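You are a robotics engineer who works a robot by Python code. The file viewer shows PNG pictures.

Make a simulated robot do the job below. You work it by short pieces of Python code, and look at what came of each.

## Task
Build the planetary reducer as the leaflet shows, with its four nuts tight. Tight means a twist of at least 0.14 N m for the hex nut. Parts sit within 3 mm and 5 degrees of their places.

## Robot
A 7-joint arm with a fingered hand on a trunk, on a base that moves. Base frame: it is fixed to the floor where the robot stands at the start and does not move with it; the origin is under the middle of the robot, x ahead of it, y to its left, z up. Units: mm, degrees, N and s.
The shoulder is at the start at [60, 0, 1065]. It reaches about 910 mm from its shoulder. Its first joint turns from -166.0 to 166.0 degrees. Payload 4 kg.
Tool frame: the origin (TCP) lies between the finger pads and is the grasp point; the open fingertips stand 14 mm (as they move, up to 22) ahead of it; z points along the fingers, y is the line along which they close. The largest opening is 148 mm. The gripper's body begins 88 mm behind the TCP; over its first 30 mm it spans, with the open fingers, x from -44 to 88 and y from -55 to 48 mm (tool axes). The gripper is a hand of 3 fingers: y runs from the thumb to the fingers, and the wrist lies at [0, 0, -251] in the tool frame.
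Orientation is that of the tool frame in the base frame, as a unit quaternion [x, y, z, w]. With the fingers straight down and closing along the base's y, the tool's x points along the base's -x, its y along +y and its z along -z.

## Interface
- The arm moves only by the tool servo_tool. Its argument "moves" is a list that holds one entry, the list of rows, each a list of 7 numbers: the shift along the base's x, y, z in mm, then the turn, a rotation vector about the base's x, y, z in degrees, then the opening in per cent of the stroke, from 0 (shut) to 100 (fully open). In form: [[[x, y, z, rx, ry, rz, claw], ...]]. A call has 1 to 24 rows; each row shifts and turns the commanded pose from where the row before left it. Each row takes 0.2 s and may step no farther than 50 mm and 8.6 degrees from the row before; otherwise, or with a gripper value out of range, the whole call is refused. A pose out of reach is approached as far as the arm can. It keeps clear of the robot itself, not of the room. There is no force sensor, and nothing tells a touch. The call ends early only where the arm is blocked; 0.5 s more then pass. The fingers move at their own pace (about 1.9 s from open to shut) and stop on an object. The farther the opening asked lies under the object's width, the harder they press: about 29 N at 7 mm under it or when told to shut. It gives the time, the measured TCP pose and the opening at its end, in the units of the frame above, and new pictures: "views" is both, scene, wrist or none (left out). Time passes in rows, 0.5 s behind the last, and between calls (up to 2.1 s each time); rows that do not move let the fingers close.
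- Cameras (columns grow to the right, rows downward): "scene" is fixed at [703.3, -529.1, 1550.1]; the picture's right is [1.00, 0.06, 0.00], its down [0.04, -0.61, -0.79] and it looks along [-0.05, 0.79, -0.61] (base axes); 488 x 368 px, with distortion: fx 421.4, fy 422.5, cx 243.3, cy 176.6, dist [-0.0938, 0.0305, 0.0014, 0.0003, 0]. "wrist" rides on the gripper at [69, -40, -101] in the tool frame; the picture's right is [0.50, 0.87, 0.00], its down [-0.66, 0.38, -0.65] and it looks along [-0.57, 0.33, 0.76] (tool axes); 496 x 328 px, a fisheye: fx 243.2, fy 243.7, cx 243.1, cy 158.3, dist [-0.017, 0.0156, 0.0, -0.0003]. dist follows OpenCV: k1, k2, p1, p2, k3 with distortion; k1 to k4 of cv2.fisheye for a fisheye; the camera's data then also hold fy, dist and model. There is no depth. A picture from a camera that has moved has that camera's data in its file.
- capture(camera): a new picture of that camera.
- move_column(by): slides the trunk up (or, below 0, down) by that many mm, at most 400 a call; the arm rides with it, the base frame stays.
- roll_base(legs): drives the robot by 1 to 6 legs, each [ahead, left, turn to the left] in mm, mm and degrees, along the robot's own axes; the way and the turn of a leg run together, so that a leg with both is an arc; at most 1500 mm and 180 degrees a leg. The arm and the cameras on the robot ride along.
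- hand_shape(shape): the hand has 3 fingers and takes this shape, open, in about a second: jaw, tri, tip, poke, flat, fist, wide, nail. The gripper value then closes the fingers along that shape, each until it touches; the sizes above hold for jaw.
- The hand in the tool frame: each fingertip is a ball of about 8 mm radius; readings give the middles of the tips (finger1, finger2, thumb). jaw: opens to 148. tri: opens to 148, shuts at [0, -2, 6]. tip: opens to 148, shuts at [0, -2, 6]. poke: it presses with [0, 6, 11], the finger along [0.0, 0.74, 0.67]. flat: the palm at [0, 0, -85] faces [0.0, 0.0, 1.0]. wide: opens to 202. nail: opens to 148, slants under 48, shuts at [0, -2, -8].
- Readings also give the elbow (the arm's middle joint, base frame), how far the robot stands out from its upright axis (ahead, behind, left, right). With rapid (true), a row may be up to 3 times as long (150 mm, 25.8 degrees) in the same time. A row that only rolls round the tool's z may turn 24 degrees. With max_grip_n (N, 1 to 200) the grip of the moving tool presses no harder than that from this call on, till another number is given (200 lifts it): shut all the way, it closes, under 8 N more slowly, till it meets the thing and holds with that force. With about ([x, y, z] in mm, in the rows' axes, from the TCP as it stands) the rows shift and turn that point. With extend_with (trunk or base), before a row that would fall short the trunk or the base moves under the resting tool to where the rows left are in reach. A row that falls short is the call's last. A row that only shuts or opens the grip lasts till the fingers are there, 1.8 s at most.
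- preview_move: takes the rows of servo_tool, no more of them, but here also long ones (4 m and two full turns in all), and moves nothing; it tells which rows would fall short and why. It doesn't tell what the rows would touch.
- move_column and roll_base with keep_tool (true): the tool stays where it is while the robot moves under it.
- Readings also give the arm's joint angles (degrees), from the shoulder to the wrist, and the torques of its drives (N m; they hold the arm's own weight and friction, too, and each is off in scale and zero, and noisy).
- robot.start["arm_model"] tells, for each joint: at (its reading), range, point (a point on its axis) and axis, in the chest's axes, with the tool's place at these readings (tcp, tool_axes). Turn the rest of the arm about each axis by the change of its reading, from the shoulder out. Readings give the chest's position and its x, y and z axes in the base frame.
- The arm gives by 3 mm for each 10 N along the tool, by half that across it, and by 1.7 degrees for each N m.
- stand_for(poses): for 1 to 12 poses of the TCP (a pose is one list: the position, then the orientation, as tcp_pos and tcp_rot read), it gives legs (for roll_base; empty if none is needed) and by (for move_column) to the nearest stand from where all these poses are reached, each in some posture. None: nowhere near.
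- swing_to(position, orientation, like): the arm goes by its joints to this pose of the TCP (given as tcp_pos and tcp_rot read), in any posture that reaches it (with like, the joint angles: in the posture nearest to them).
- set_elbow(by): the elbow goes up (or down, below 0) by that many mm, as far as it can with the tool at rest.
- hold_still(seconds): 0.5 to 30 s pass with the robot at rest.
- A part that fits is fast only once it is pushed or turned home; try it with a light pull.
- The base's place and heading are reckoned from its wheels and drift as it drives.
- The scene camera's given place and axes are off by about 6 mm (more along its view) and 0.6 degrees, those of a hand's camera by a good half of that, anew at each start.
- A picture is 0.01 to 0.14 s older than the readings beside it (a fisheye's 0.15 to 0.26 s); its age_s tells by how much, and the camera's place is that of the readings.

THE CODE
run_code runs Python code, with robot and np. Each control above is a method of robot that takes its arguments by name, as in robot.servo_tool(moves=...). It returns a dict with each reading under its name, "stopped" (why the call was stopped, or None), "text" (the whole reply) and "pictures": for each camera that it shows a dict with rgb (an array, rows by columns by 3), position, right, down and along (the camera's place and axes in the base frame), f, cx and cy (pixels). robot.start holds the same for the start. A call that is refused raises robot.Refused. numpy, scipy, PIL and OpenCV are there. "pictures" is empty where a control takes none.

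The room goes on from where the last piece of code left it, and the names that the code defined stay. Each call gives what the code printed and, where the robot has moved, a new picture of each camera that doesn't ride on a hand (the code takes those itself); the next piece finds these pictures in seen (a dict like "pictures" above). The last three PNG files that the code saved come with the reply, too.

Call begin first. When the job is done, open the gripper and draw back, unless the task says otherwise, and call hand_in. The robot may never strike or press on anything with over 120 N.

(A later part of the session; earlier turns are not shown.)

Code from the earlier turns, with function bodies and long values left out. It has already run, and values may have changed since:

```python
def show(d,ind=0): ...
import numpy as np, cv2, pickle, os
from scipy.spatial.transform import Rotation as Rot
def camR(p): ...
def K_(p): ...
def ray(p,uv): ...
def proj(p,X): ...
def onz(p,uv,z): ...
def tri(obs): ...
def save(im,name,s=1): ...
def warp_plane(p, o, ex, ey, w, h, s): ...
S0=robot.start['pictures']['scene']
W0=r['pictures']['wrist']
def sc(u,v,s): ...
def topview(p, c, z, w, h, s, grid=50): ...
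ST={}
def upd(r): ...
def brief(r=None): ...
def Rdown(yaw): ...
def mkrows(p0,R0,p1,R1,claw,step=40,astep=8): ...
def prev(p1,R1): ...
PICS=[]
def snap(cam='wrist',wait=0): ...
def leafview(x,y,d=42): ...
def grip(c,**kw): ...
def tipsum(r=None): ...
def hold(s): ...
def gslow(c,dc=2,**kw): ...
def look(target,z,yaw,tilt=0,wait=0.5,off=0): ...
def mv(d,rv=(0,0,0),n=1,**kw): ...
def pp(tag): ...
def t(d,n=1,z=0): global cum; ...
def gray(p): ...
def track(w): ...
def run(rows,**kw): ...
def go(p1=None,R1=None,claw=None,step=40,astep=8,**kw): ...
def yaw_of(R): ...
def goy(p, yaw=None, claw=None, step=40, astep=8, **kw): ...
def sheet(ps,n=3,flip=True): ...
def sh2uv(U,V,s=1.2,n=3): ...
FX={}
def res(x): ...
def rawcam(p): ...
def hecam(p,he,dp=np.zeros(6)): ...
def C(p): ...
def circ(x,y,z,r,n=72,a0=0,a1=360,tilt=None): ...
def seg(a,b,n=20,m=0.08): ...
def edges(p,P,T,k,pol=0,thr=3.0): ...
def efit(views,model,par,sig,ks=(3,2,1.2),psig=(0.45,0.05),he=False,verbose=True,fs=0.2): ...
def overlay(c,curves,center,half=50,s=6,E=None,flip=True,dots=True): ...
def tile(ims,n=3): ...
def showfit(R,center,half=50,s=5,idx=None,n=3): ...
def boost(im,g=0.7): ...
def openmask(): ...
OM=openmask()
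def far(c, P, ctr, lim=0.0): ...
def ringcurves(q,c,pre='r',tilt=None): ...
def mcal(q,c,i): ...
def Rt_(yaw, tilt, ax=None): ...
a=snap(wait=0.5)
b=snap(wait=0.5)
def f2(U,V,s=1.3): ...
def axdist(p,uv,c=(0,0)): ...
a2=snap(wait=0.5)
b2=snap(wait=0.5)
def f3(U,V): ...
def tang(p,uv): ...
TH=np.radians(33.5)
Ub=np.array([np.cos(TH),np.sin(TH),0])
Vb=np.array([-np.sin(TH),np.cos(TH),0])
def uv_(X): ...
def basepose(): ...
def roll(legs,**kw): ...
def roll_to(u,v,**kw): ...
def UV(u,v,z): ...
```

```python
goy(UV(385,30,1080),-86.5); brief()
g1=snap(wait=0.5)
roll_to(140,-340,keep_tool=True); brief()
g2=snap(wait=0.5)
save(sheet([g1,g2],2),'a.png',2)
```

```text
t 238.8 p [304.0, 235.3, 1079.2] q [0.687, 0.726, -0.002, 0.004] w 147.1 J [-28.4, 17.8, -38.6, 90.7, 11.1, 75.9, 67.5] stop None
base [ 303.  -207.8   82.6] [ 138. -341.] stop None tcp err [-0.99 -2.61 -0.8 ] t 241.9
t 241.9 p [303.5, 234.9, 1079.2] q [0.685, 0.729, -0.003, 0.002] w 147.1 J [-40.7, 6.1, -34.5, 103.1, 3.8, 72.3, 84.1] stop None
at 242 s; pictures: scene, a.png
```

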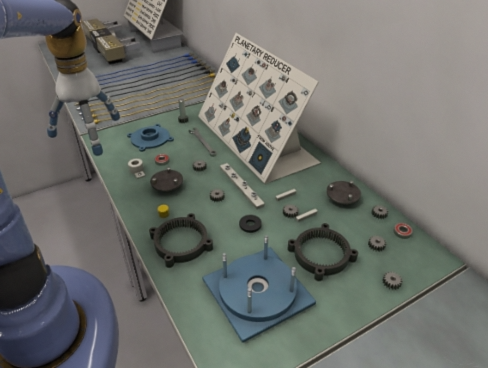

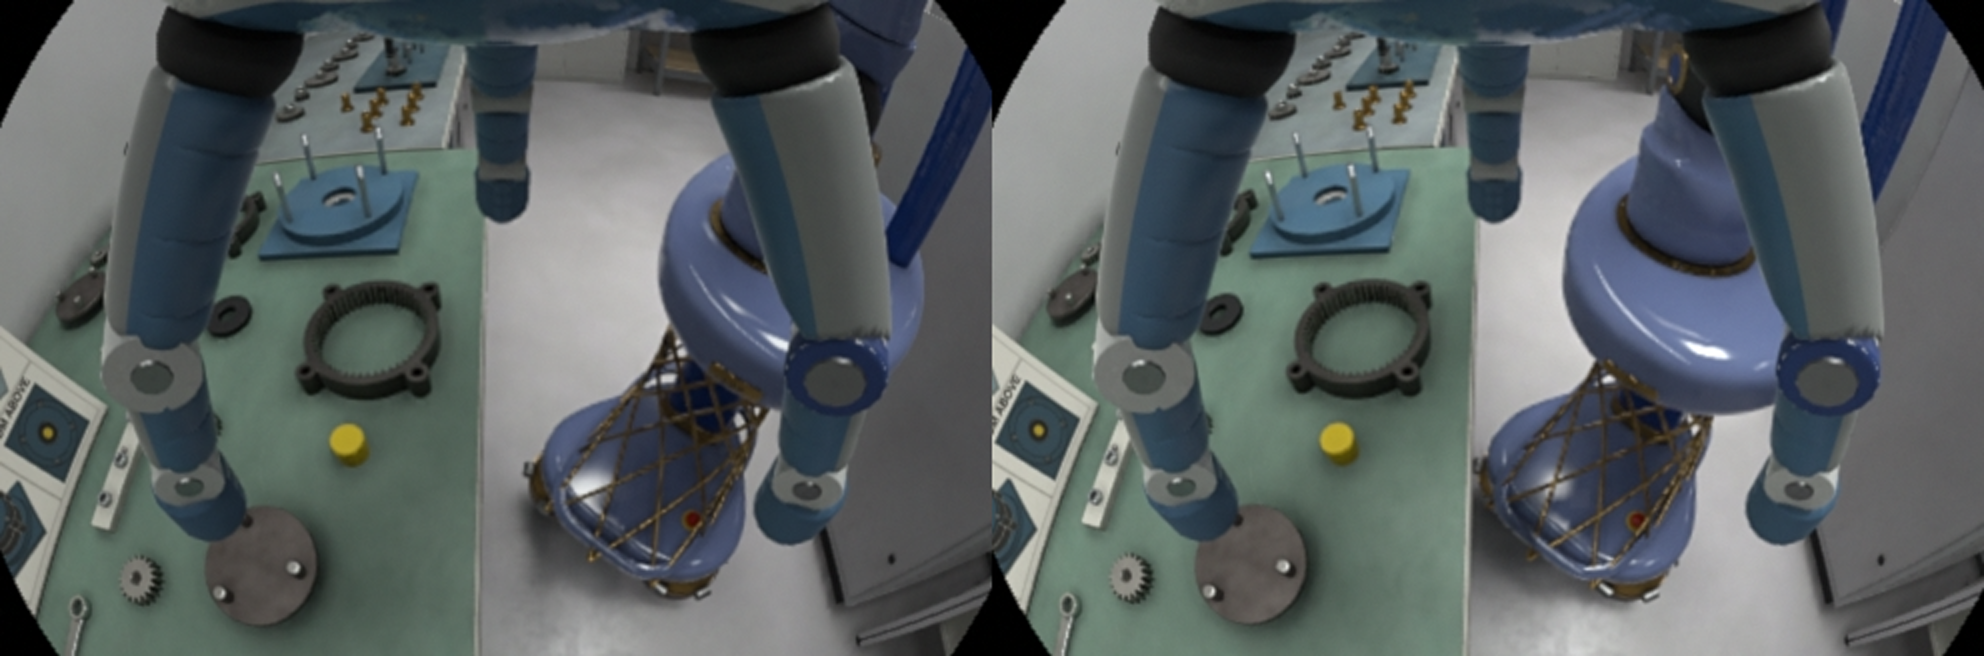

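```python
for g,us in ((g1,[(658,272),(485,272),(523,468),(540,470)]),(g2,[(1563,272),(1476,272),(1476,466),(1490,470)])):
    c=C(g); print(uv_(c['position']),'saddle',uv_(onz(c,f3(*us[0]),845)),'edge',uv_(onz(c,f3(*us[1]),850)),'wheel',uv_(onz(c,f3(*us[2]),60)),'pod',uv_(onz(c,f3(*us[3]),170)))
print(uv_(onz(C(g2),f3(1338,440),869)),uv_([459.2,221.1]))
```

```text
[384. 107.] saddle [ 215. -276.] edge [ 400. -266.] wheel [ 328. -430.] pod [ 295. -371.]
[383. 106.] saddle [ 311. -272.] edge [ 401. -265.] wheel [ 424. -433.] pod [ 388. -370.]
[498. -60.] [505. -69.]
at 242 s; pictures: none, as the robot has not moved
```

```python
roll_to(140,-303); 
roll_to(200,-303); brief()
g3=snap(wait=0.5)
save(sheet([g3],1),'a.png',2)
print(ST['r']['trunk travel left (down, up)'])
```

```text
base [ 283.8 -174.6   82.3] [ 140. -302.] stop None tcp err [-3.32 -2.9  -1.3 ] t 243.5
base [ 337.  -144.3   82.2] [ 201. -306.] stop None tcp err [-6.7  -0.19  0.5 ] t 244.7
t 244.7 p [335.0, 300.8, 1080.5] q [0.685, 0.728, -0.004, 0.001] w 147.1 J [-40.7, 6.2, -34.5, 103.1, 3.9, 72.3, 84.0] stop None
[-500.0, 90.0]
at 245 s; pictures: scene, a.png
```

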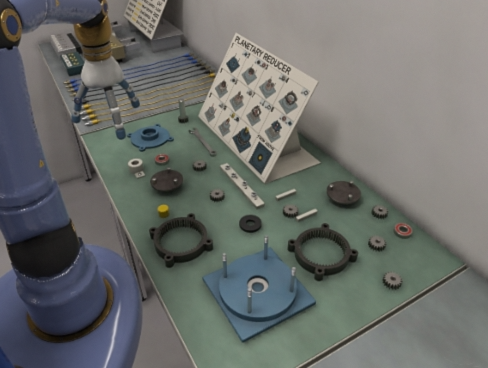

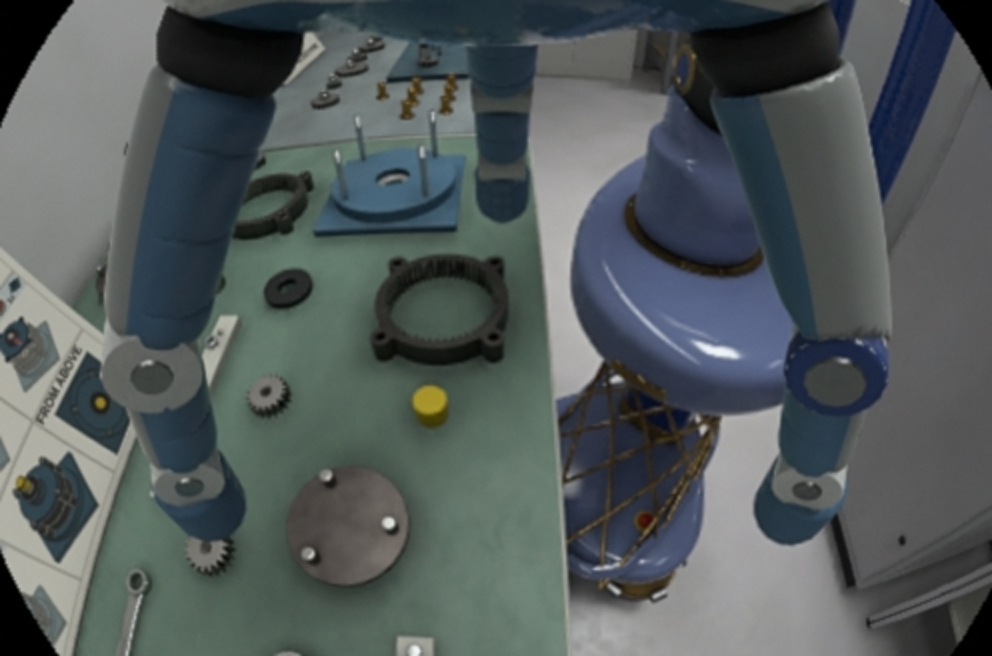

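```python
def sync(): ST['cp']=ST['p'].copy()
def fine(p=None,tol=0.8,n=4,g=0.7):
    p=ST['cp'].copy() if p is None else np.array(p,float)
    for i in range(n):
        e=p-ST['p']
        if np.abs(e).max()<tol: break
        mv(g*e)
    ST['cp']=p
    return p-ST['p']
sync()
H0=np.array([689,4.,0])
goy(UV(520,-150,1080),-60)
HV=[]
def lookdir(yaw): a=np.radians(yaw+30); return np.array([np.cos(a),np.sin(a),0])
for y in (60,-30,-120,-210):
    goy(H0+[0,0,975]-lookdir(y)*0,y)
    if y==60: print(fine())
    p=snap(wait=0.5); p['mask']=OM; HV.append(p); brief()
save(sheet(HV,2),'a.png',2)
```

```text
[0.6 0.  0.5]
t 252.6 p [688.3, 4.0, 974.5] q [-0.503, 0.865, 0.0, 0.006] w 147.1 J [-43.8, -54.4, -80.6, 120.7, -55.1, 78.8, -83.6] stop None
t 255.9 p [690.0, 3.7, 976.3] q [0.256, 0.967, -0.005, 0.002] w 147.1 J [-43.3, -33.0, -93.3, 120.3, -38.1, 63.7, -9.3] stop None
t 259.3 p [690.8, 2.5, 974.4] q [0.864, 0.503, -0.005, 0.0] w 147.1 J [-53.7, -16.6, -113.8, 119.8, -18.7, 55.4, 62.0] stop None
t 262.6 p [689.3, 5.0, 975.7] q [0.967, -0.255, -0.002, -0.003] w 147.1 J [-62.2, -11.9, -125.6, 120.3, -11.5, 53.2, 144.9] stop None
at 263 s; pictures: scene, a.png
```

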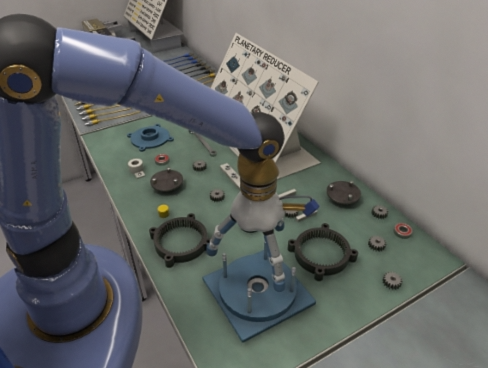

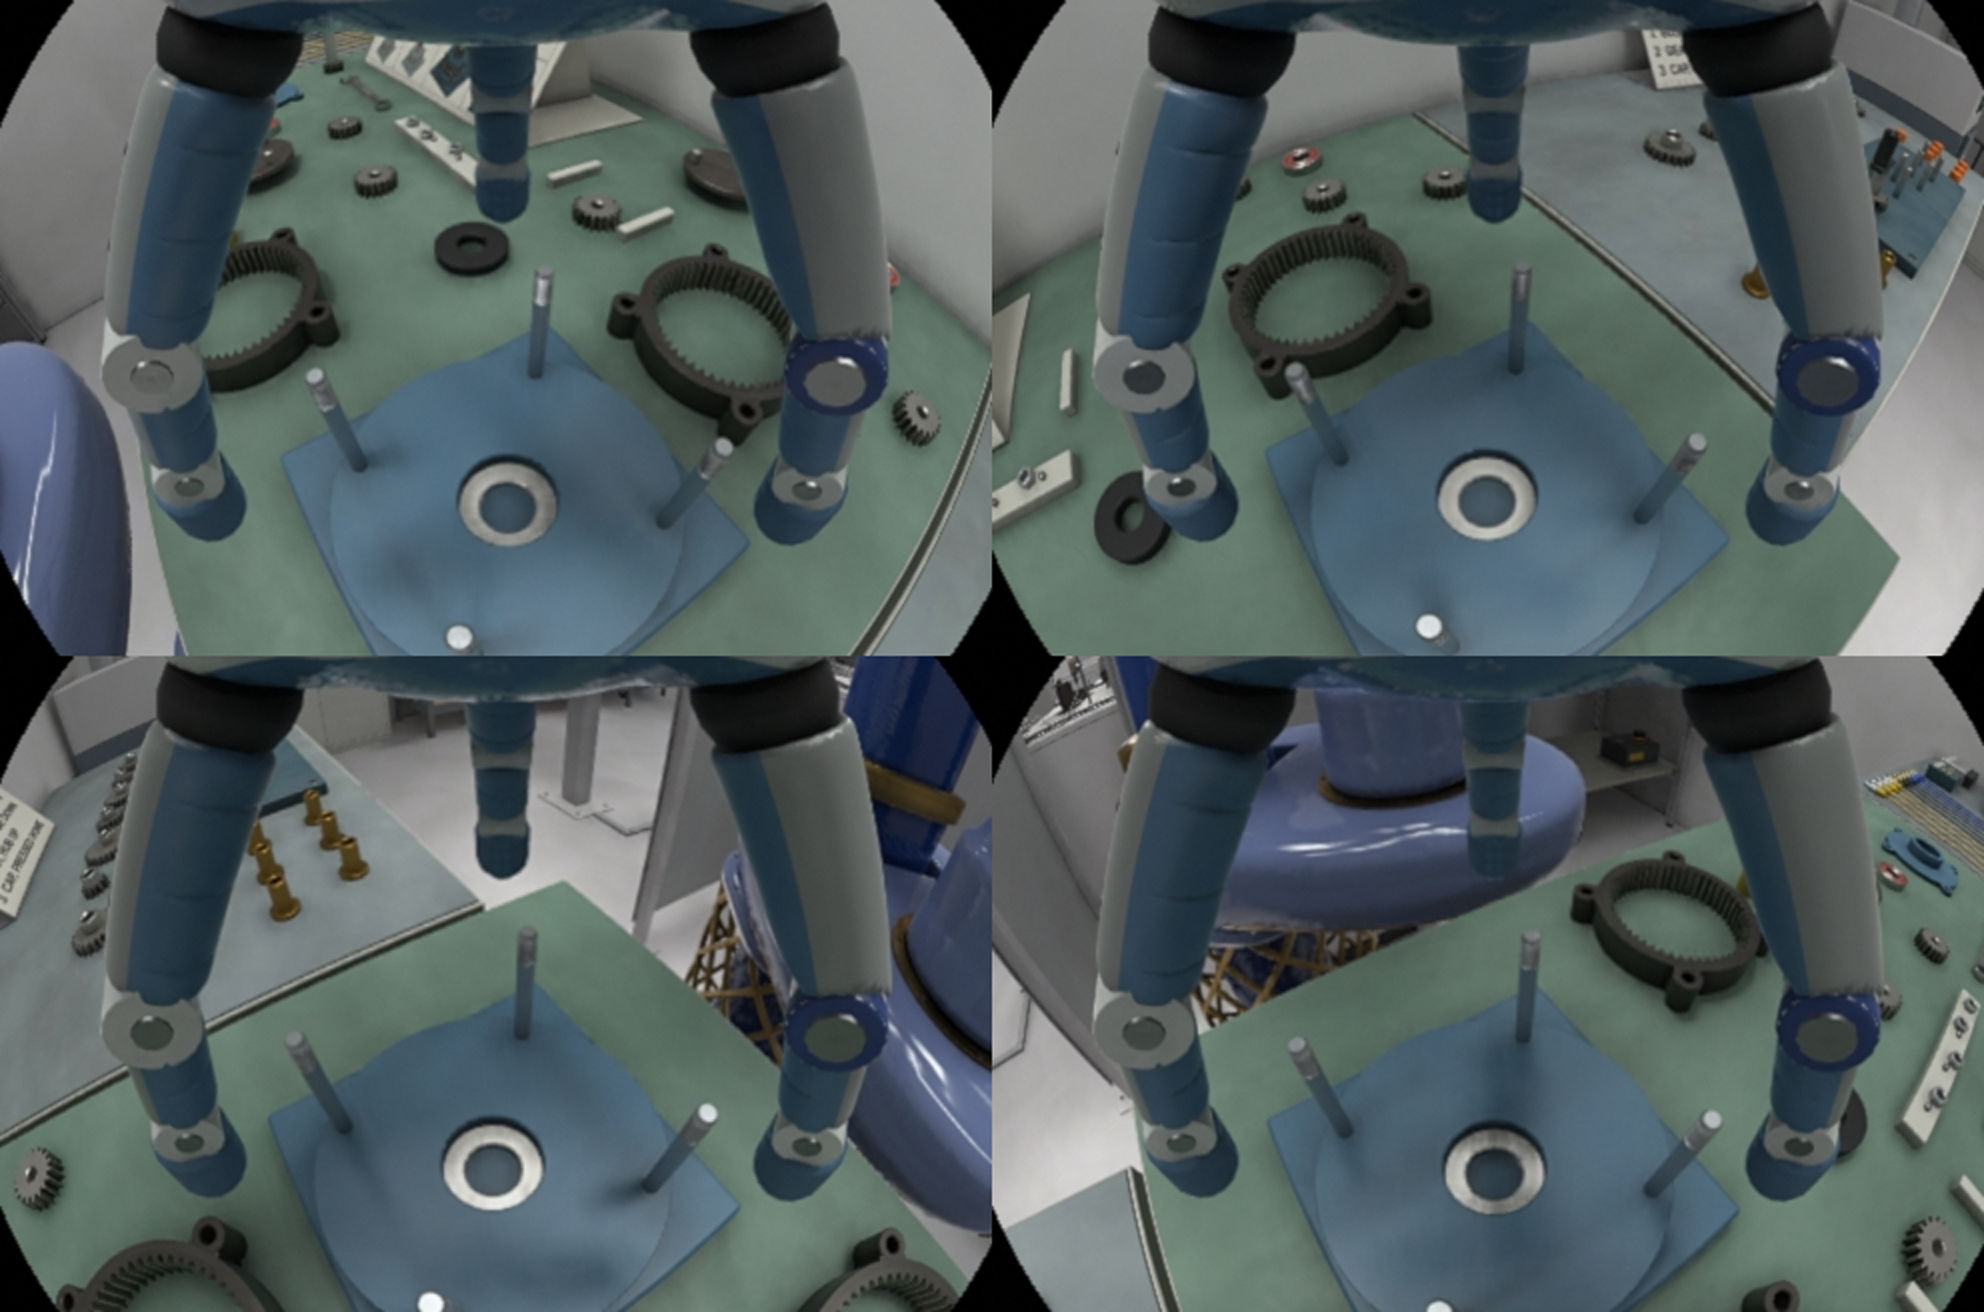

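```python
def f4(U,V): return sh2uv(U,V,2,2)
obs={'ctr':[(507,501),(1487,496),(493,1164),(1495,1167)],
's0':[(544,271),(1296,371),(430,1303),(1711,1118)],
's1':[(724,445),(1522,268),(295,1040),(1438,1310)],
's2':[(458,636),(1697,441),(527,931),(1298,1045)],
's3':[(315,375),(1429,626),(707,1112),(1530,935)],
'b0':[(536,376),(1342,461),(1652,1192)],'b1':[(665,523),(1517,371),(346,1128)],'b2':[(1641,517),(523,1037),(1346,1133)],'b3':[(361,467),(652,1186),(1523,1040)],
'c0':[(553,322),(1266,453),(1737,1209)],'c1':[(747,542),(1536,317),(268,1120)]}
for k,v in obs.items():
    X,e=tri([(C(HV[f4(*a)[0]]),f4(*a)[1]) for a in v]); print(k,X,np.round(e,1)); FX[k]=X
ims=[overlay(C(p),[],FX['ctr'],35,7) for p in HV]+[overlay(C(HV[i]),[],FX[s]-[0,0,12],35,7) for i,s in ((0,'s0'),(1,'s0'),(2,'s3'),(3,'s2'))]
save(tile(ims,4),'a.png')
```

```text
ctr [693.08   6.07 876.8 ] [1.2 0.6 0.4 0.9]
s0 [706.33  71.69 947.21] [1.3 0.4 1.4 1. ]
s1 [759.23  -6.88 946.98] [0.8 0.4 0.5 0.4]
s2 [680.51 -59.91 947.33] [2.8 1.  0.7 0.9]
s3 [627.54  18.77 947.54] [1.1 0.8 0.8 0.3]
b0 [707.05  73.05 876.94] [0.8 0.6 1. ]
b1 [759.84  -7.72 878.37] [0.1 0.6 0.5]
b2 [680.73 -59.97 878.6 ] [0.9 0.9 0.4]
b3 [626.63  19.1  877.82] [0.3 1.  1. ]
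c0 [716.84 120.76 863.44] [2.2 1.7 0.9]
c1 [807.91 -17.45 864.02] [2.3 3.7 2.8]
at 263 s; pictures: a.png
```

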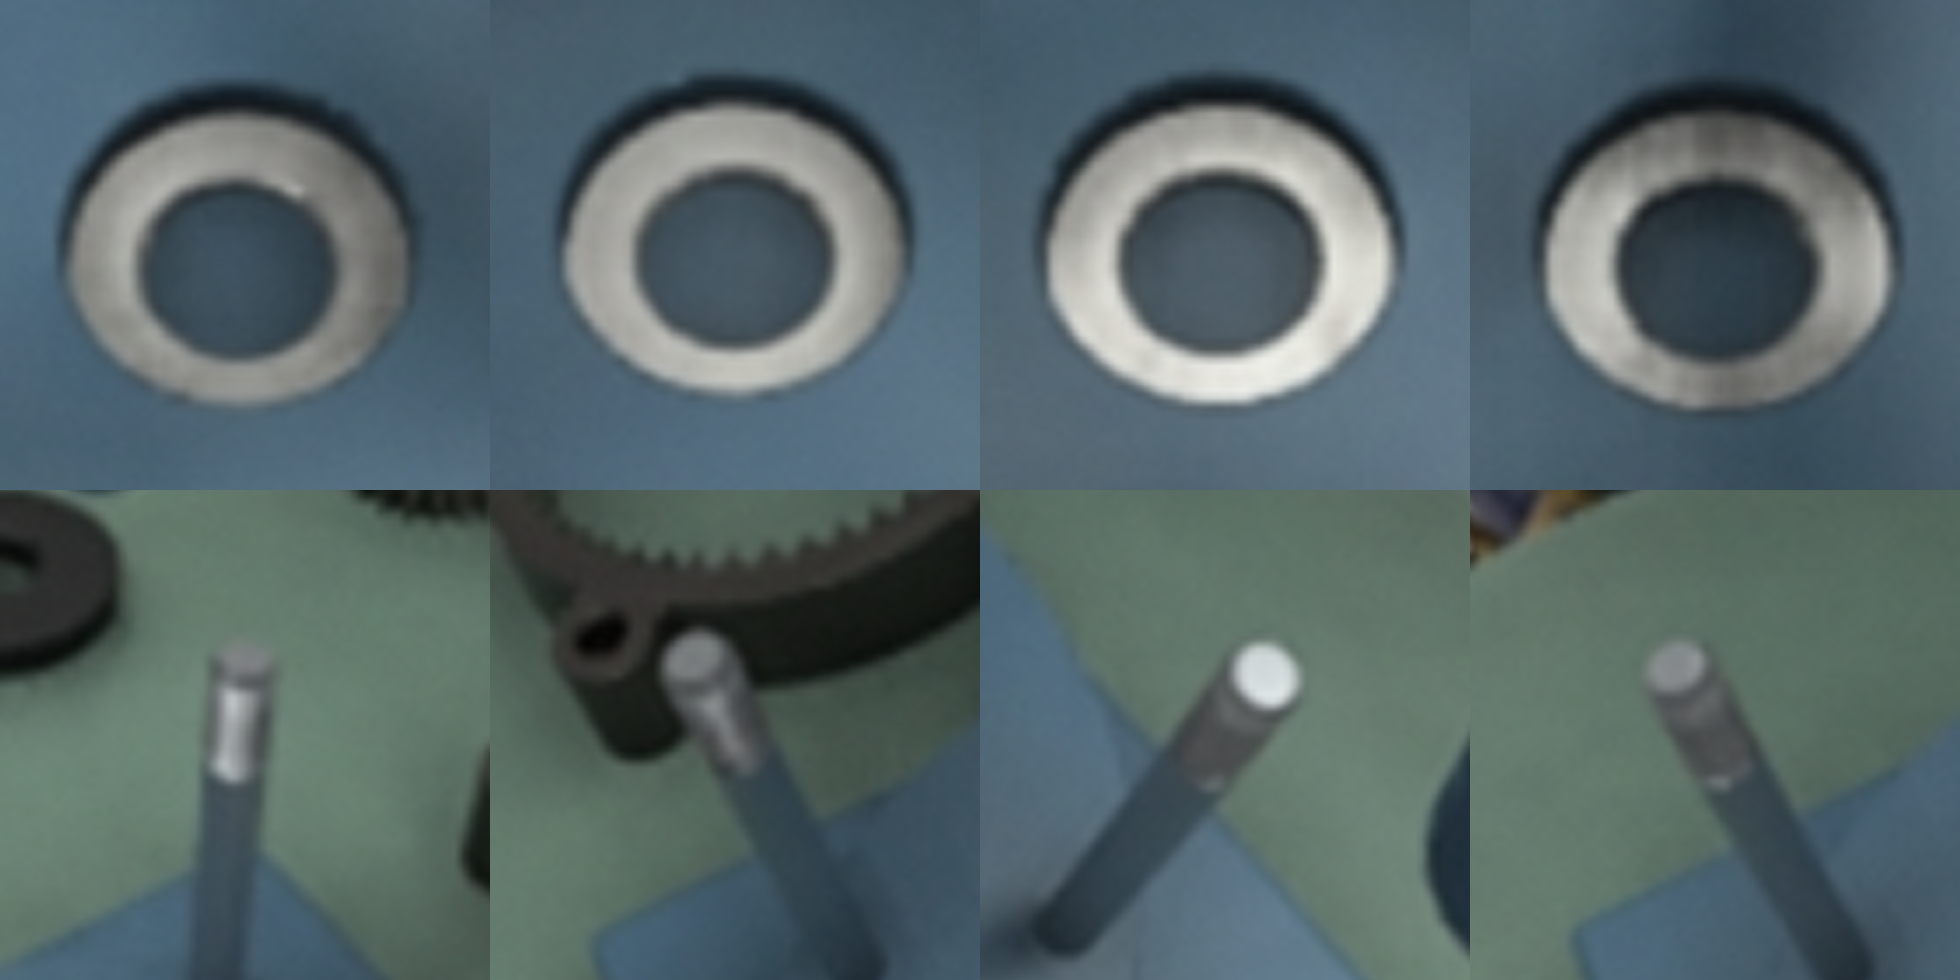

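```python
def cylsil(c,x,y,r,z0,z1,n=16):
    d=np.array([x,y])-np.array(c['position'][:2]); D=np.linalg.norm(d); d/=D; nn=np.array([-d[1],d[0]])
    s=min(r/D,0.99); out=[]
    for sg in (1,-1):
        o=np.array([x,y])+r*(sg*nn*np.sqrt(1-s*s)-d*s); out.append(seg([o[0],o[1],z0],[o[0],o[1],z1],n))
    return out
def studs(q):
    return [(q['hx']+q['Rs']*np.cos(np.radians(q['ha']+90*k)),q['hy']+q['Rs']*np.sin(np.radians(q['ha']+90*k))) for k in range(4)]
def mhous(q,c,i):
    out=[]; x,y,z=q['hx'],q['hy'],q['hz']
    out.append(circ(x,y,z,q['r1'],48))
    P,T=circ(x,y,z-q['d2'],q['r2'],48); out.append((P,T,0,far(c,P,(x,y),0.2)))
    out.append(circ(x,y,z-q['d3'],q['r3'],36))
    for sx,sy in studs(q):
        out+=cylsil(c,sx,sy,q['rs'],z+4,z+q['hs']-2,20)
        P,T=circ(sx,sy,z+q['hs'],q['rt'],16); out.append((P,T,0,far(c,P,(sx,sy),0.1)))
    out.append(circ(x,y,z,q['Rd'],100))
    cs=[(x+q['Rq']*np.cos(np.radians(q['ha']+90*k)),y+q['Rq']*np.sin(np.radians(q['ha']+90*k)),z-q['dq']) for k in range(5)]
    for k in range(4): out.append(seg(cs[k],cs[k+1],30,0.04))
    return out
par=dict(hx=693.3,hy=6,hz=878,ha=78.7,Rs=67.6,rs=3.8,rt=3.8,hs=69.2,r1=19,r2=18.5,d2=4,r3=10.5,d3=8,Rd=80,Rq=120,dq=17)
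R=efit(HV,mhous,par,{k:3 for k in par},ks=(4,2,1.2)); print(R['dp'])
HP=R['par']; HFIT=R
save(showfit(R,[693,6,905],140,3,n=2),'a.png')
save(showfit(R,[693,6,875],32,7,n=4),'b.png')
```

```text
hx=693.55(0.23) hy=5.96(0.23) hz=874.56(0.66) ha=78.88(0.03) Rs=67.29(0.20) rs=3.86(0.02) rt=3.03(0.07) hs=72.92(0.29) r1=20.05(0.08) r2=21.25(0.17) d2=3.16(0.44) r3=12.68(0.05) d3=4.15(0.18) Rd=81.44(0.26) Rq=118.93(0.37) dq=11.06(0.20)
 n/med: 403/0.17 411/0.15 393/0.13 370/0.16
[[ 1.02  0.23  0.52  0.01 -0.01  0.02]
 [-0.22 -0.16 -0.27 -0.    0.01  0.01]
 [-0.3   0.24  0.22 -0.02 -0.05 -0.04]
 [-0.5  -0.31 -0.39 -0.06 -0.02 -0.02]]
at 263 s; pictures: a.png, b.png
```

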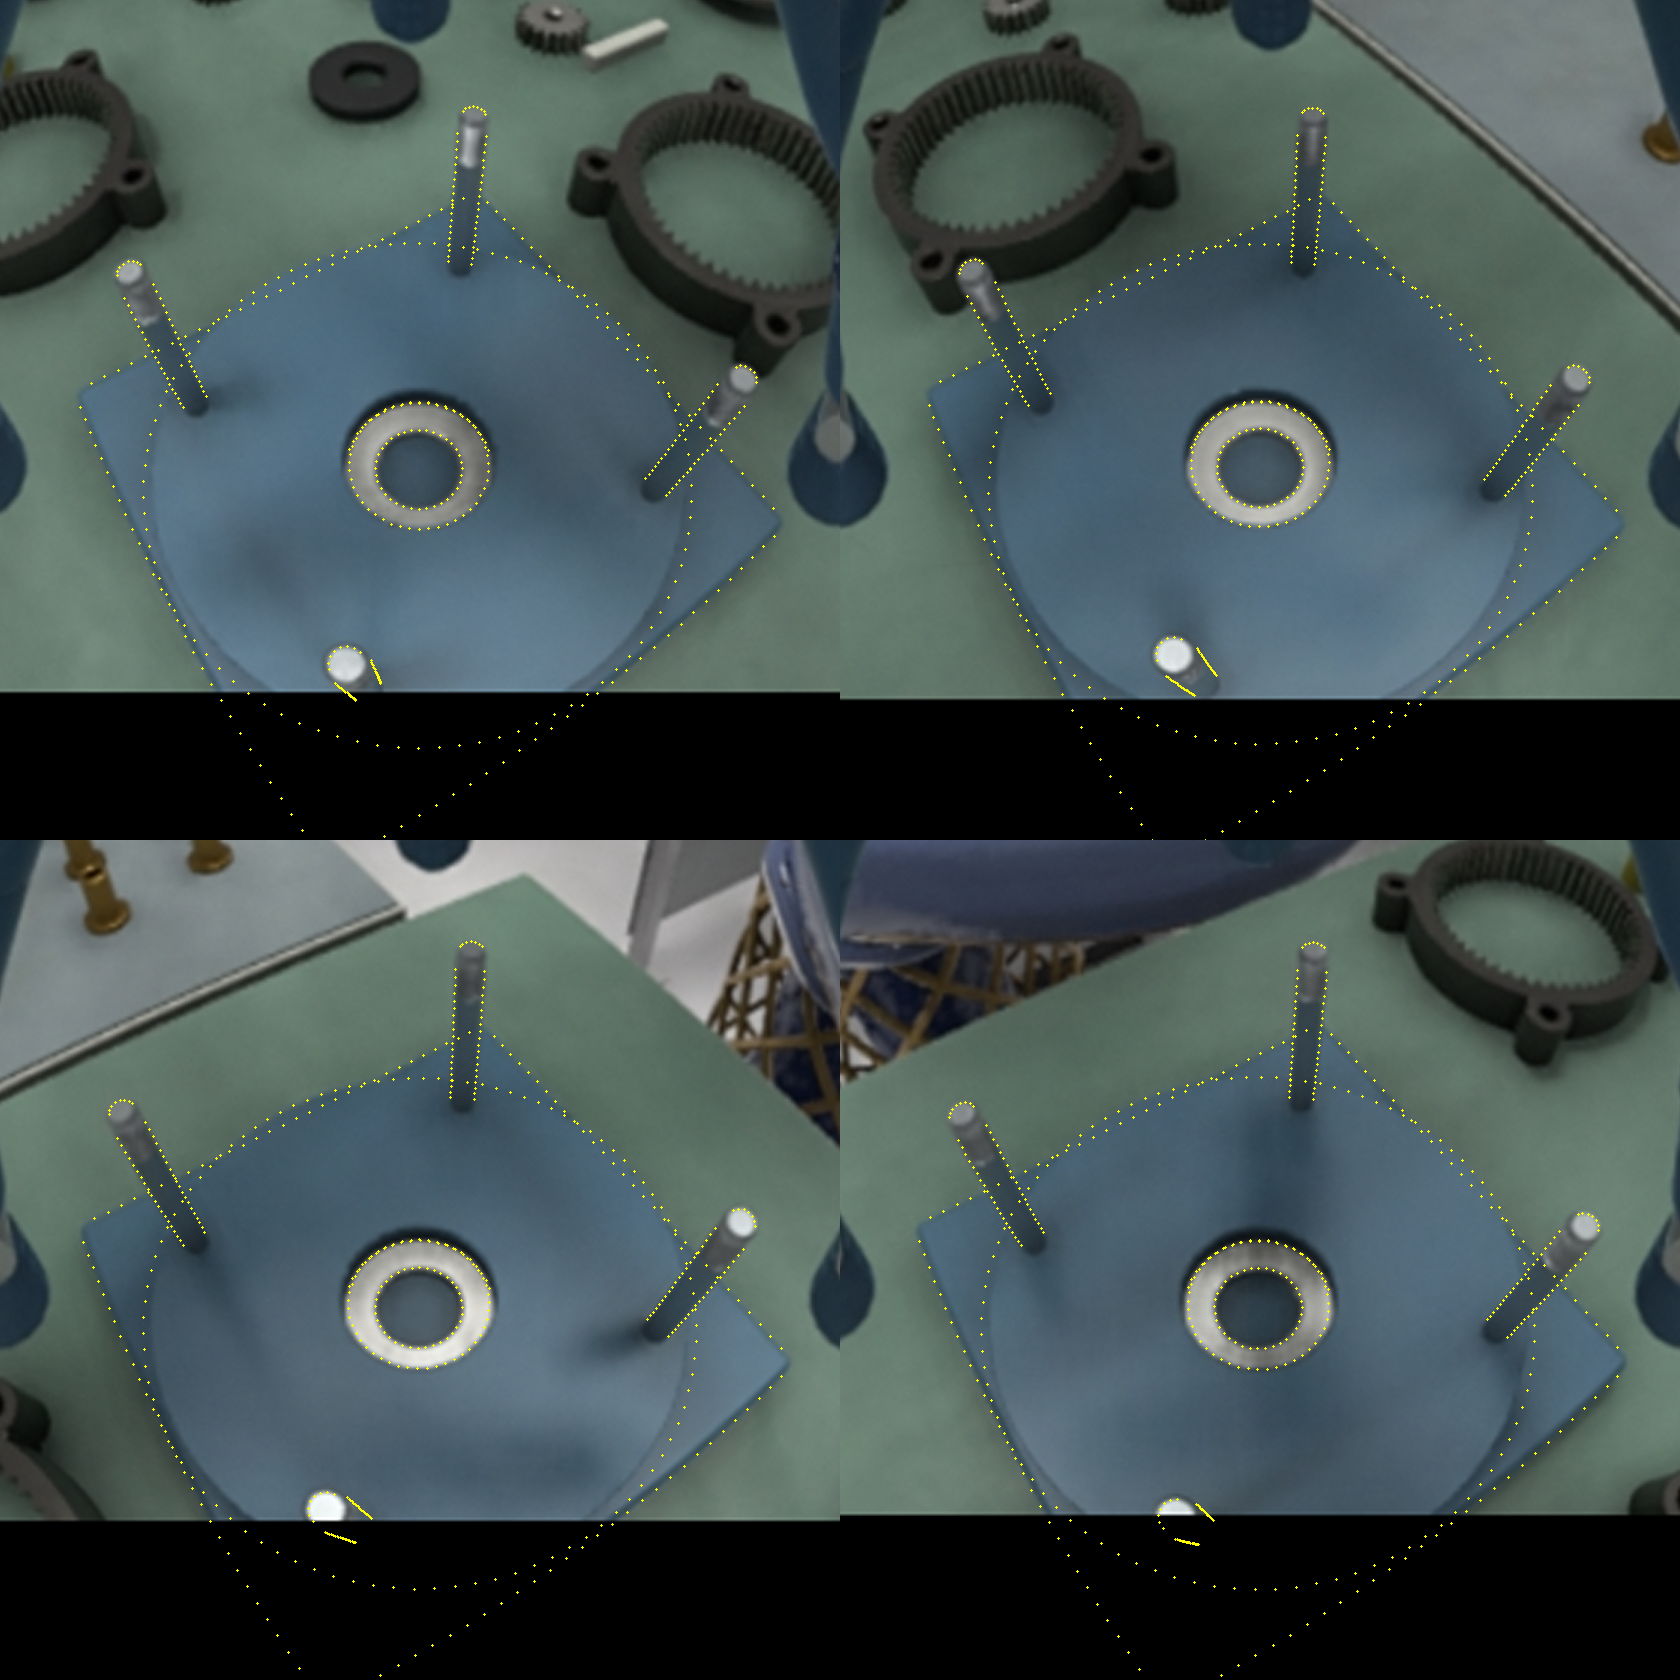

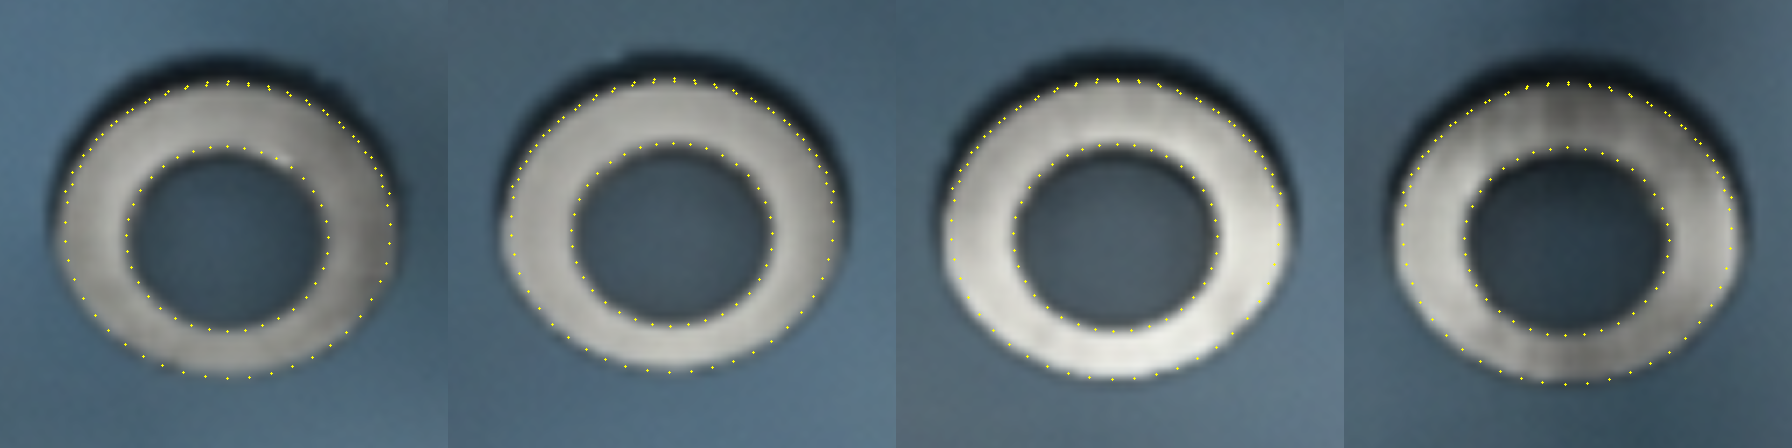

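```python
def mhous(q,c,i):
    out=[]; x,y,z=q['hx'],q['hy'],q['hz']
    P,T=circ(x,y,z,q['r1'],64); out.append((P,T,0,far(c,P,(x,y),0.5)|~far(c,P,(x,y),-0.5)))
    P,T=circ(x,y,z-q['d2'],q['r2'],64); out.append((P,T,0,far(c,P,(x,y),0.3)))
    out.append(circ(x,y,z-q['d2'],q['r3'],36))
    for sx,sy in studs(q):
        out+=cylsil(c,sx,sy,q['rs'],z+4,z+q['hs']-2,20)
        P,T=circ(sx,sy,z+q['hs'],q['rt'],16); out.append((P,T,0,far(c,P,(sx,sy),0.1)))
    P,T=circ(x,y,z,q['Rd'],100); out.append((P,T,0,~far(c,P,(x,y),0.3)))
    cs=[(x+q['Rq']*np.cos(np.radians(q['ha']+90*k)),y+q['Rq']*np.sin(np.radians(q['ha']+90*k)),z-q['dq']) for k in range(5)]
    for k in range(4): out.append(seg(cs[k],cs[k+1],30,0.04))
    return out
par=dict(HP); par.update(hz=880,hs=67.4,r1=21.3,r2=21.3,d2=10,dq=16.5,Rd=77,rt=3.5)
R=efit(HV,mhous,par,{k:3 for k in par if k!='d3'},ks=(2,1.2,1)); HP=R['par']; HFIT=R
save(showfit(R,[693,6,875],32,7,n=4),'b.png')
goy(H0+[0,0,1000],-30)
print(prev(UV(860,-400,940),Rdown(3.5)))
print(prev(UV(930,-390,920),Rt_(3.5,20)))
```

```text
hx=693.56(0.23) hy=5.97(0.23) hz=880.22(0.63) ha=78.88(0.03) Rs=67.37(0.20) rs=3.87(0.02) rt=3.03(0.07) hs=67.10(0.26) r1=21.19(0.07) r2=21.63(0.09) d2=9.98(0.16) r3=12.69(0.05) Rd=76.69(0.24) Rq=119.06(0.37) dq=16.99(0.20)
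 n/med: 389/0.14 399/0.13 377/0.12 351/0.12
every row is in reach
fingertips at the last pose, as now bent (base frame): [[866.0, 178.0, 933.0], [1008.0, 186.0, 932.0], [944.0, 59.0, 933.0]]
every row is in reach
fingertips at the last pose, as now bent (base frame): [[923.0, 227.0, 899.0], [1058.0, 231.0, 941.0], [1001.0, 108.0, 899.0]]
at 268 s; pictures: scene, b.png
```

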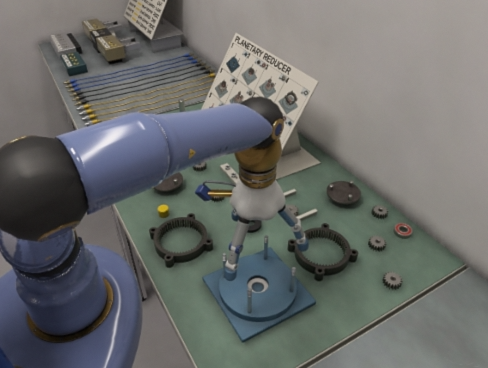

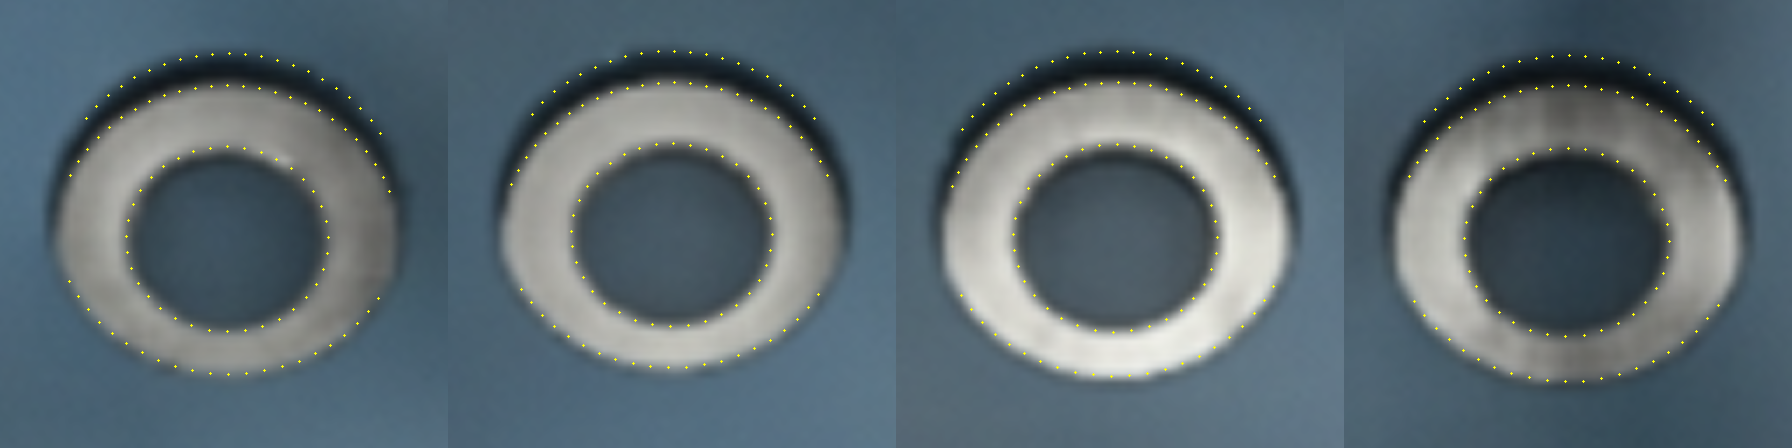

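```python
FV=[]
goy(UV(700,-400,1000),3.5)
for p,y in [(UV(780,-400,930),3.5),(UV(850,-420,920),3.5),(UV(840,-300,925),3.5),(UV(850,-400,925),63.5),(UV(850,-300,925),-56.5)]:
    goy(p,y); w=snap(wait=0.5); w['mask']=OM; FV.append(w); brief()
goy(UV(760,-300,1000),3.5)
save(sheet(FV),'a.png',1.33)
```

```text
t 271.7 p [871.5, 95.8, 930.8] q [-0.034, 0.999, -0.001, 0.004] w 147.1 J [-80.7, -64.1, -105.9, 74.7, -61.0, 82.7, -41.6] stop None
t 273.2 p [939.6, 118.7, 917.8] q [-0.035, 0.999, -0.001, 0.004] w 147.1 J [-95.5, -72.1, -109.9, 44.8, -63.8, 89.1, -54.5] stop None
  off by [-2.45 -1.66 -2.7 ]
t 275.0 p [863.9, 211.6, 922.2] q [-0.035, 0.999, -0.001, 0.004] w 147.1 J [-99.0, -68.2, -108.5, 60.2, -62.4, 85.7, -37.0] stop None
t 277.5 p [928.2, 136.6, 922.6] q [-0.531, 0.847, 0.0, 0.005] w 147.1 J [-95.1, -73.3, -104.0, 47.7, -68.4, 90.6, -110.6] stop None
t 281.5 p [876.5, 218.5, 924.1] q [0.469, 0.883, -0.003, 0.003] w 147.1 J [-103.4, -67.6, -114.2, 53.1, -58.1, 86.1, 18.8] stop None
at 284 s; pictures: scene, a.png
```

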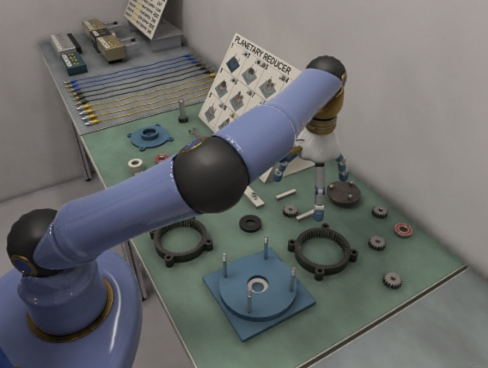

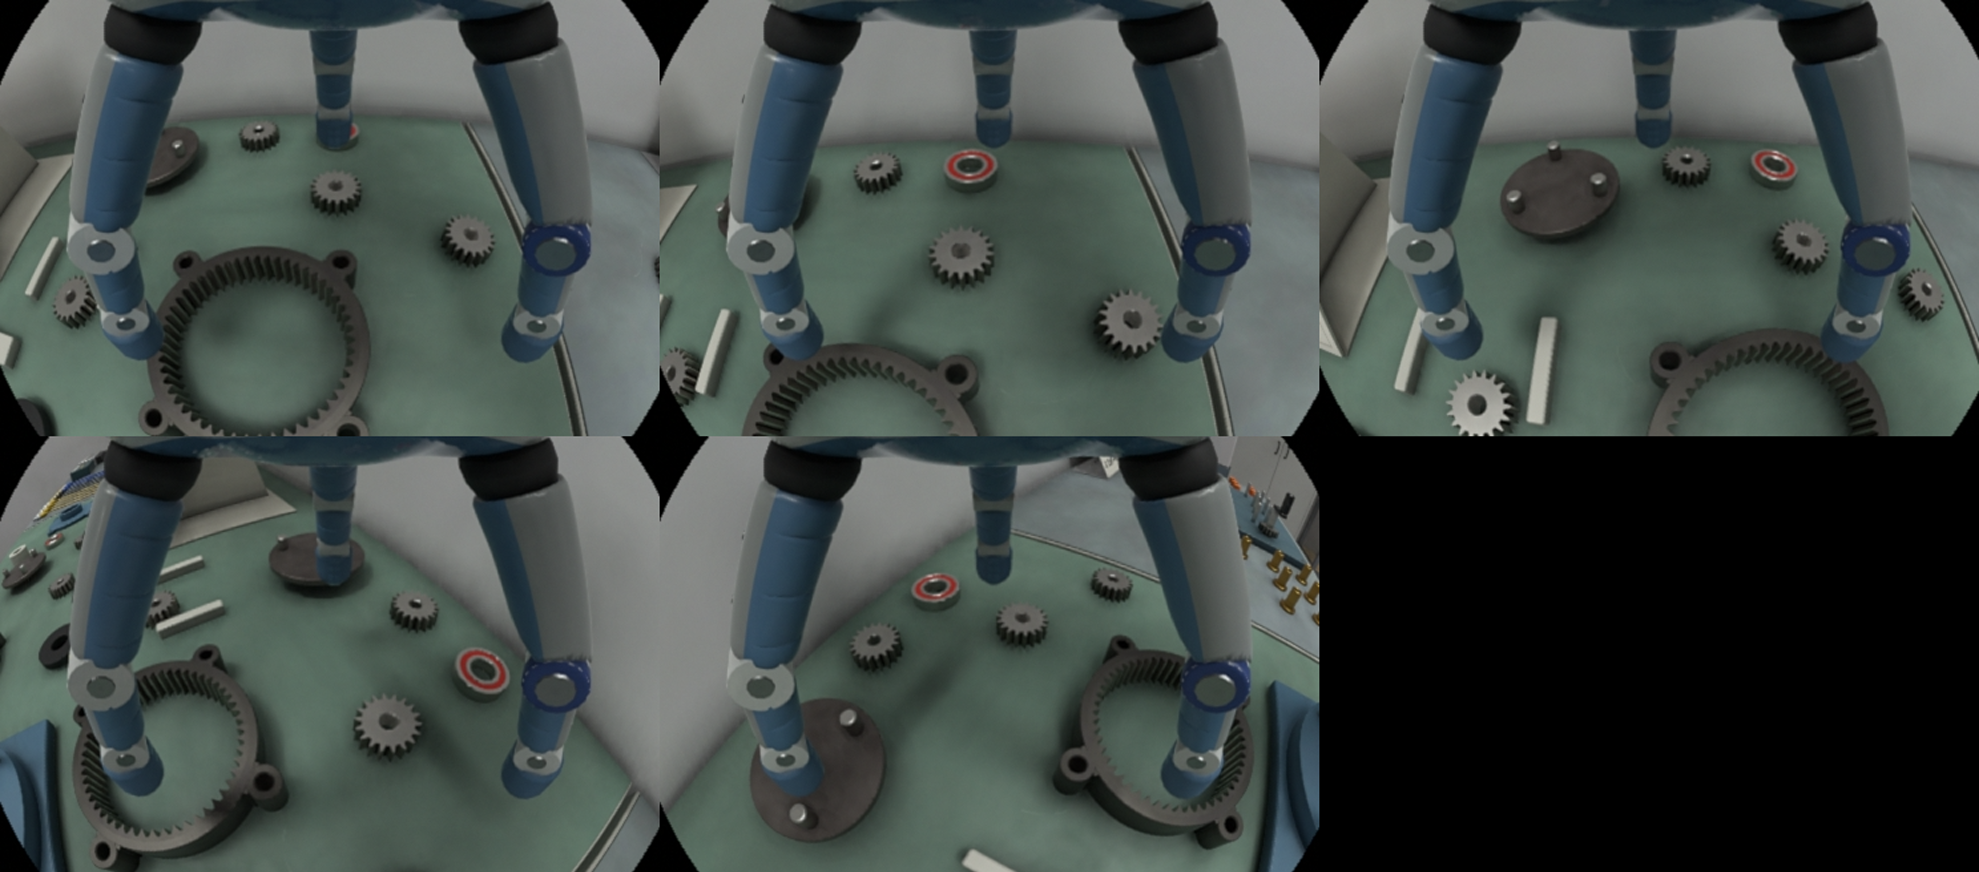

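```python
def f5(U,V): return sh2uv(U,V,1.33,3)
obs={'brgF':[(971,165),(1773,165),(482,669),(936,587)],'g970':[(259,130),(877,167),(1686,160),(414,605),(876,640)],
'g888':[(336,187),(961,250),(1802,240),(388,721),(1022,619)],'g840':[(469,235),(1131,319),(1925,288),(1112,579)],'g780':[(72,295),(1477,404),(162,600)],
'p1':[(1553,146),(281,541)],'p2':[(178,145),(1598,180),(849,717)],'p3':[(1513,196),(798,813)],
'l1':[(186,261),(1670,360),(208,653),(1077,764)],'l2':[(341,260),(957,373),(264,780),(1120,643)],'corner':[(464,122),(1127,147),(636,786),(1012,529)]}
for k,v in obs.items():
    X,e=tri([(C(FV[f5(*a)[0]]),f5(*a)[1]) for a in v]); print(k,X,uv_(X),np.round(e,1)); FX[k]=X
print(ST['r']['elbow'],ST['r']['trunk travel left (down, up)'])
def mfar(q,c,i):
    out=[circ(q['bx'],q['by'],q['bz'],q[r],40) for r in ('b1','b2','b3','b4')]
    out.append(circ(q['kx'],q['ky'],q['kz'],q['kr'],80))
    for g in ('A','B','C','D'): out.append(circ(q['x'+g],q['y'+g],q['gz'],q['gr'],16))
    return out+ringcurves(q,c)
kc=(FX['p1']+FX['p2']+FX['p3'])/3
d=FX['l2']-FX['l1']; rc=(FX['l1']+FX['l2'])/2+np.array([d[1],-d[0],0])/2; print(kc,rc)
par=dict(bx=FX['brgF'][0],by=FX['brgF'][1],bz=862,b1=21,b2=17.5,b3=13,b4=10.5,kx=kc[0],ky=kc[1],kz=kc[2]-11,kr=44,gz=862,gr=5.3,rx=rc[0],ry=rc[1],rz=872,ra=np.degrees(np.arctan2(*(FX['l1']-rc)[1::-1])),Rr=60.8,Rl=68.2,dl=0,rh=4.8,rl=9.1)
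for g,k in zip('ABCD',('g970','g888','g840','g780')): par['x'+g],par['y'+g]=FX[k][:2]
R=efit(FV,mfar,par,{k:3 for k in par if k!='dl'},ks=(2,1.2,1)); FP=R['par']; FFIT=R
save(np.vstack([showfit(R,FX['brgF'],30,7,idx=(1,2,3,4),n=4),showfit(R,kc-[0,0,10],60,3.5,idx=(0,2,3,4),n=4)]),'a.png')
```

```text
brgF [1028.78  199.01  859.51] [ 968. -402.] [0.7 0.5 0.5 0.3]
g970 [985.01 259.86 862.17] [ 965. -327.] [0.7 0.7 1.  0.7 0.1]
g888 [959.86 153.87 861.03] [ 885. -401.] [1.2 0.5 0.6 0.8 0.3]
g840 [973.73  48.93 861.43] [ 839. -497.] [0.9 0.8 0.9 0.2]
g780 [764.58 255.   859.23] [ 778. -209.] [0.7 3.4 2.5]
p1 [881.45 281.99 915.1 ] [ 891. -251.] [17.1 11.9]
p2 [912.06 285.99 881.9 ] [ 918. -265.] [0.3 0.7 0.9]
p3 [868.41 324.01 883.13] [ 903. -209.] [0.4 0.5]
l1 [843.   187.17 871.91] [ 806. -309.] [0.2 0.9 0.9 0.2]
l2 [898.88 109.17 872.27] [ 810. -405.] [0.8 1.1 1.6 1.6]
corner [1099.49   95.04  876.31] [ 969. -528.] [ 0.6  4.9 14.5 10. ]
[630.8, -109.0, 1239.8] [-500.0, 90.0]
[887.31 297.33 893.38] [831.94 120.23 872.09]
bx=1029.15(0.46) by=198.87(0.28) bz=860.43(0.41) b1=20.93(0.07) b2=17.41(0.06) b3=13.18(0.06) b4=9.78(0.05) kx=889.57(0.33) ky=299.39(0.65) kz=883.12(0.52) kr=44.14(0.19) gz=862.38(0.41) gr=5.09(0.05) rx=831.17(0.21) ry=119.94(0.21) rz=872.56(0.37) ra=80.42(0.04) Rr=60.40(0.13) Rl=67.82(0.15) rh=4.94(0.03) rl=9.13(0.05) xA=985.51(0.39) yA=261.08(0.39) xB=959.11(0.34) yB=153.35(0.24) xC=973.28(0.38) yC=48.07(0.31) xD=764.77(0.39) yD=252.94(0.47)
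 n/med: 245/0.26 274/0.19 336/0.19 371/0.15 392/0.15
at 284 s; pictures: a.png
```

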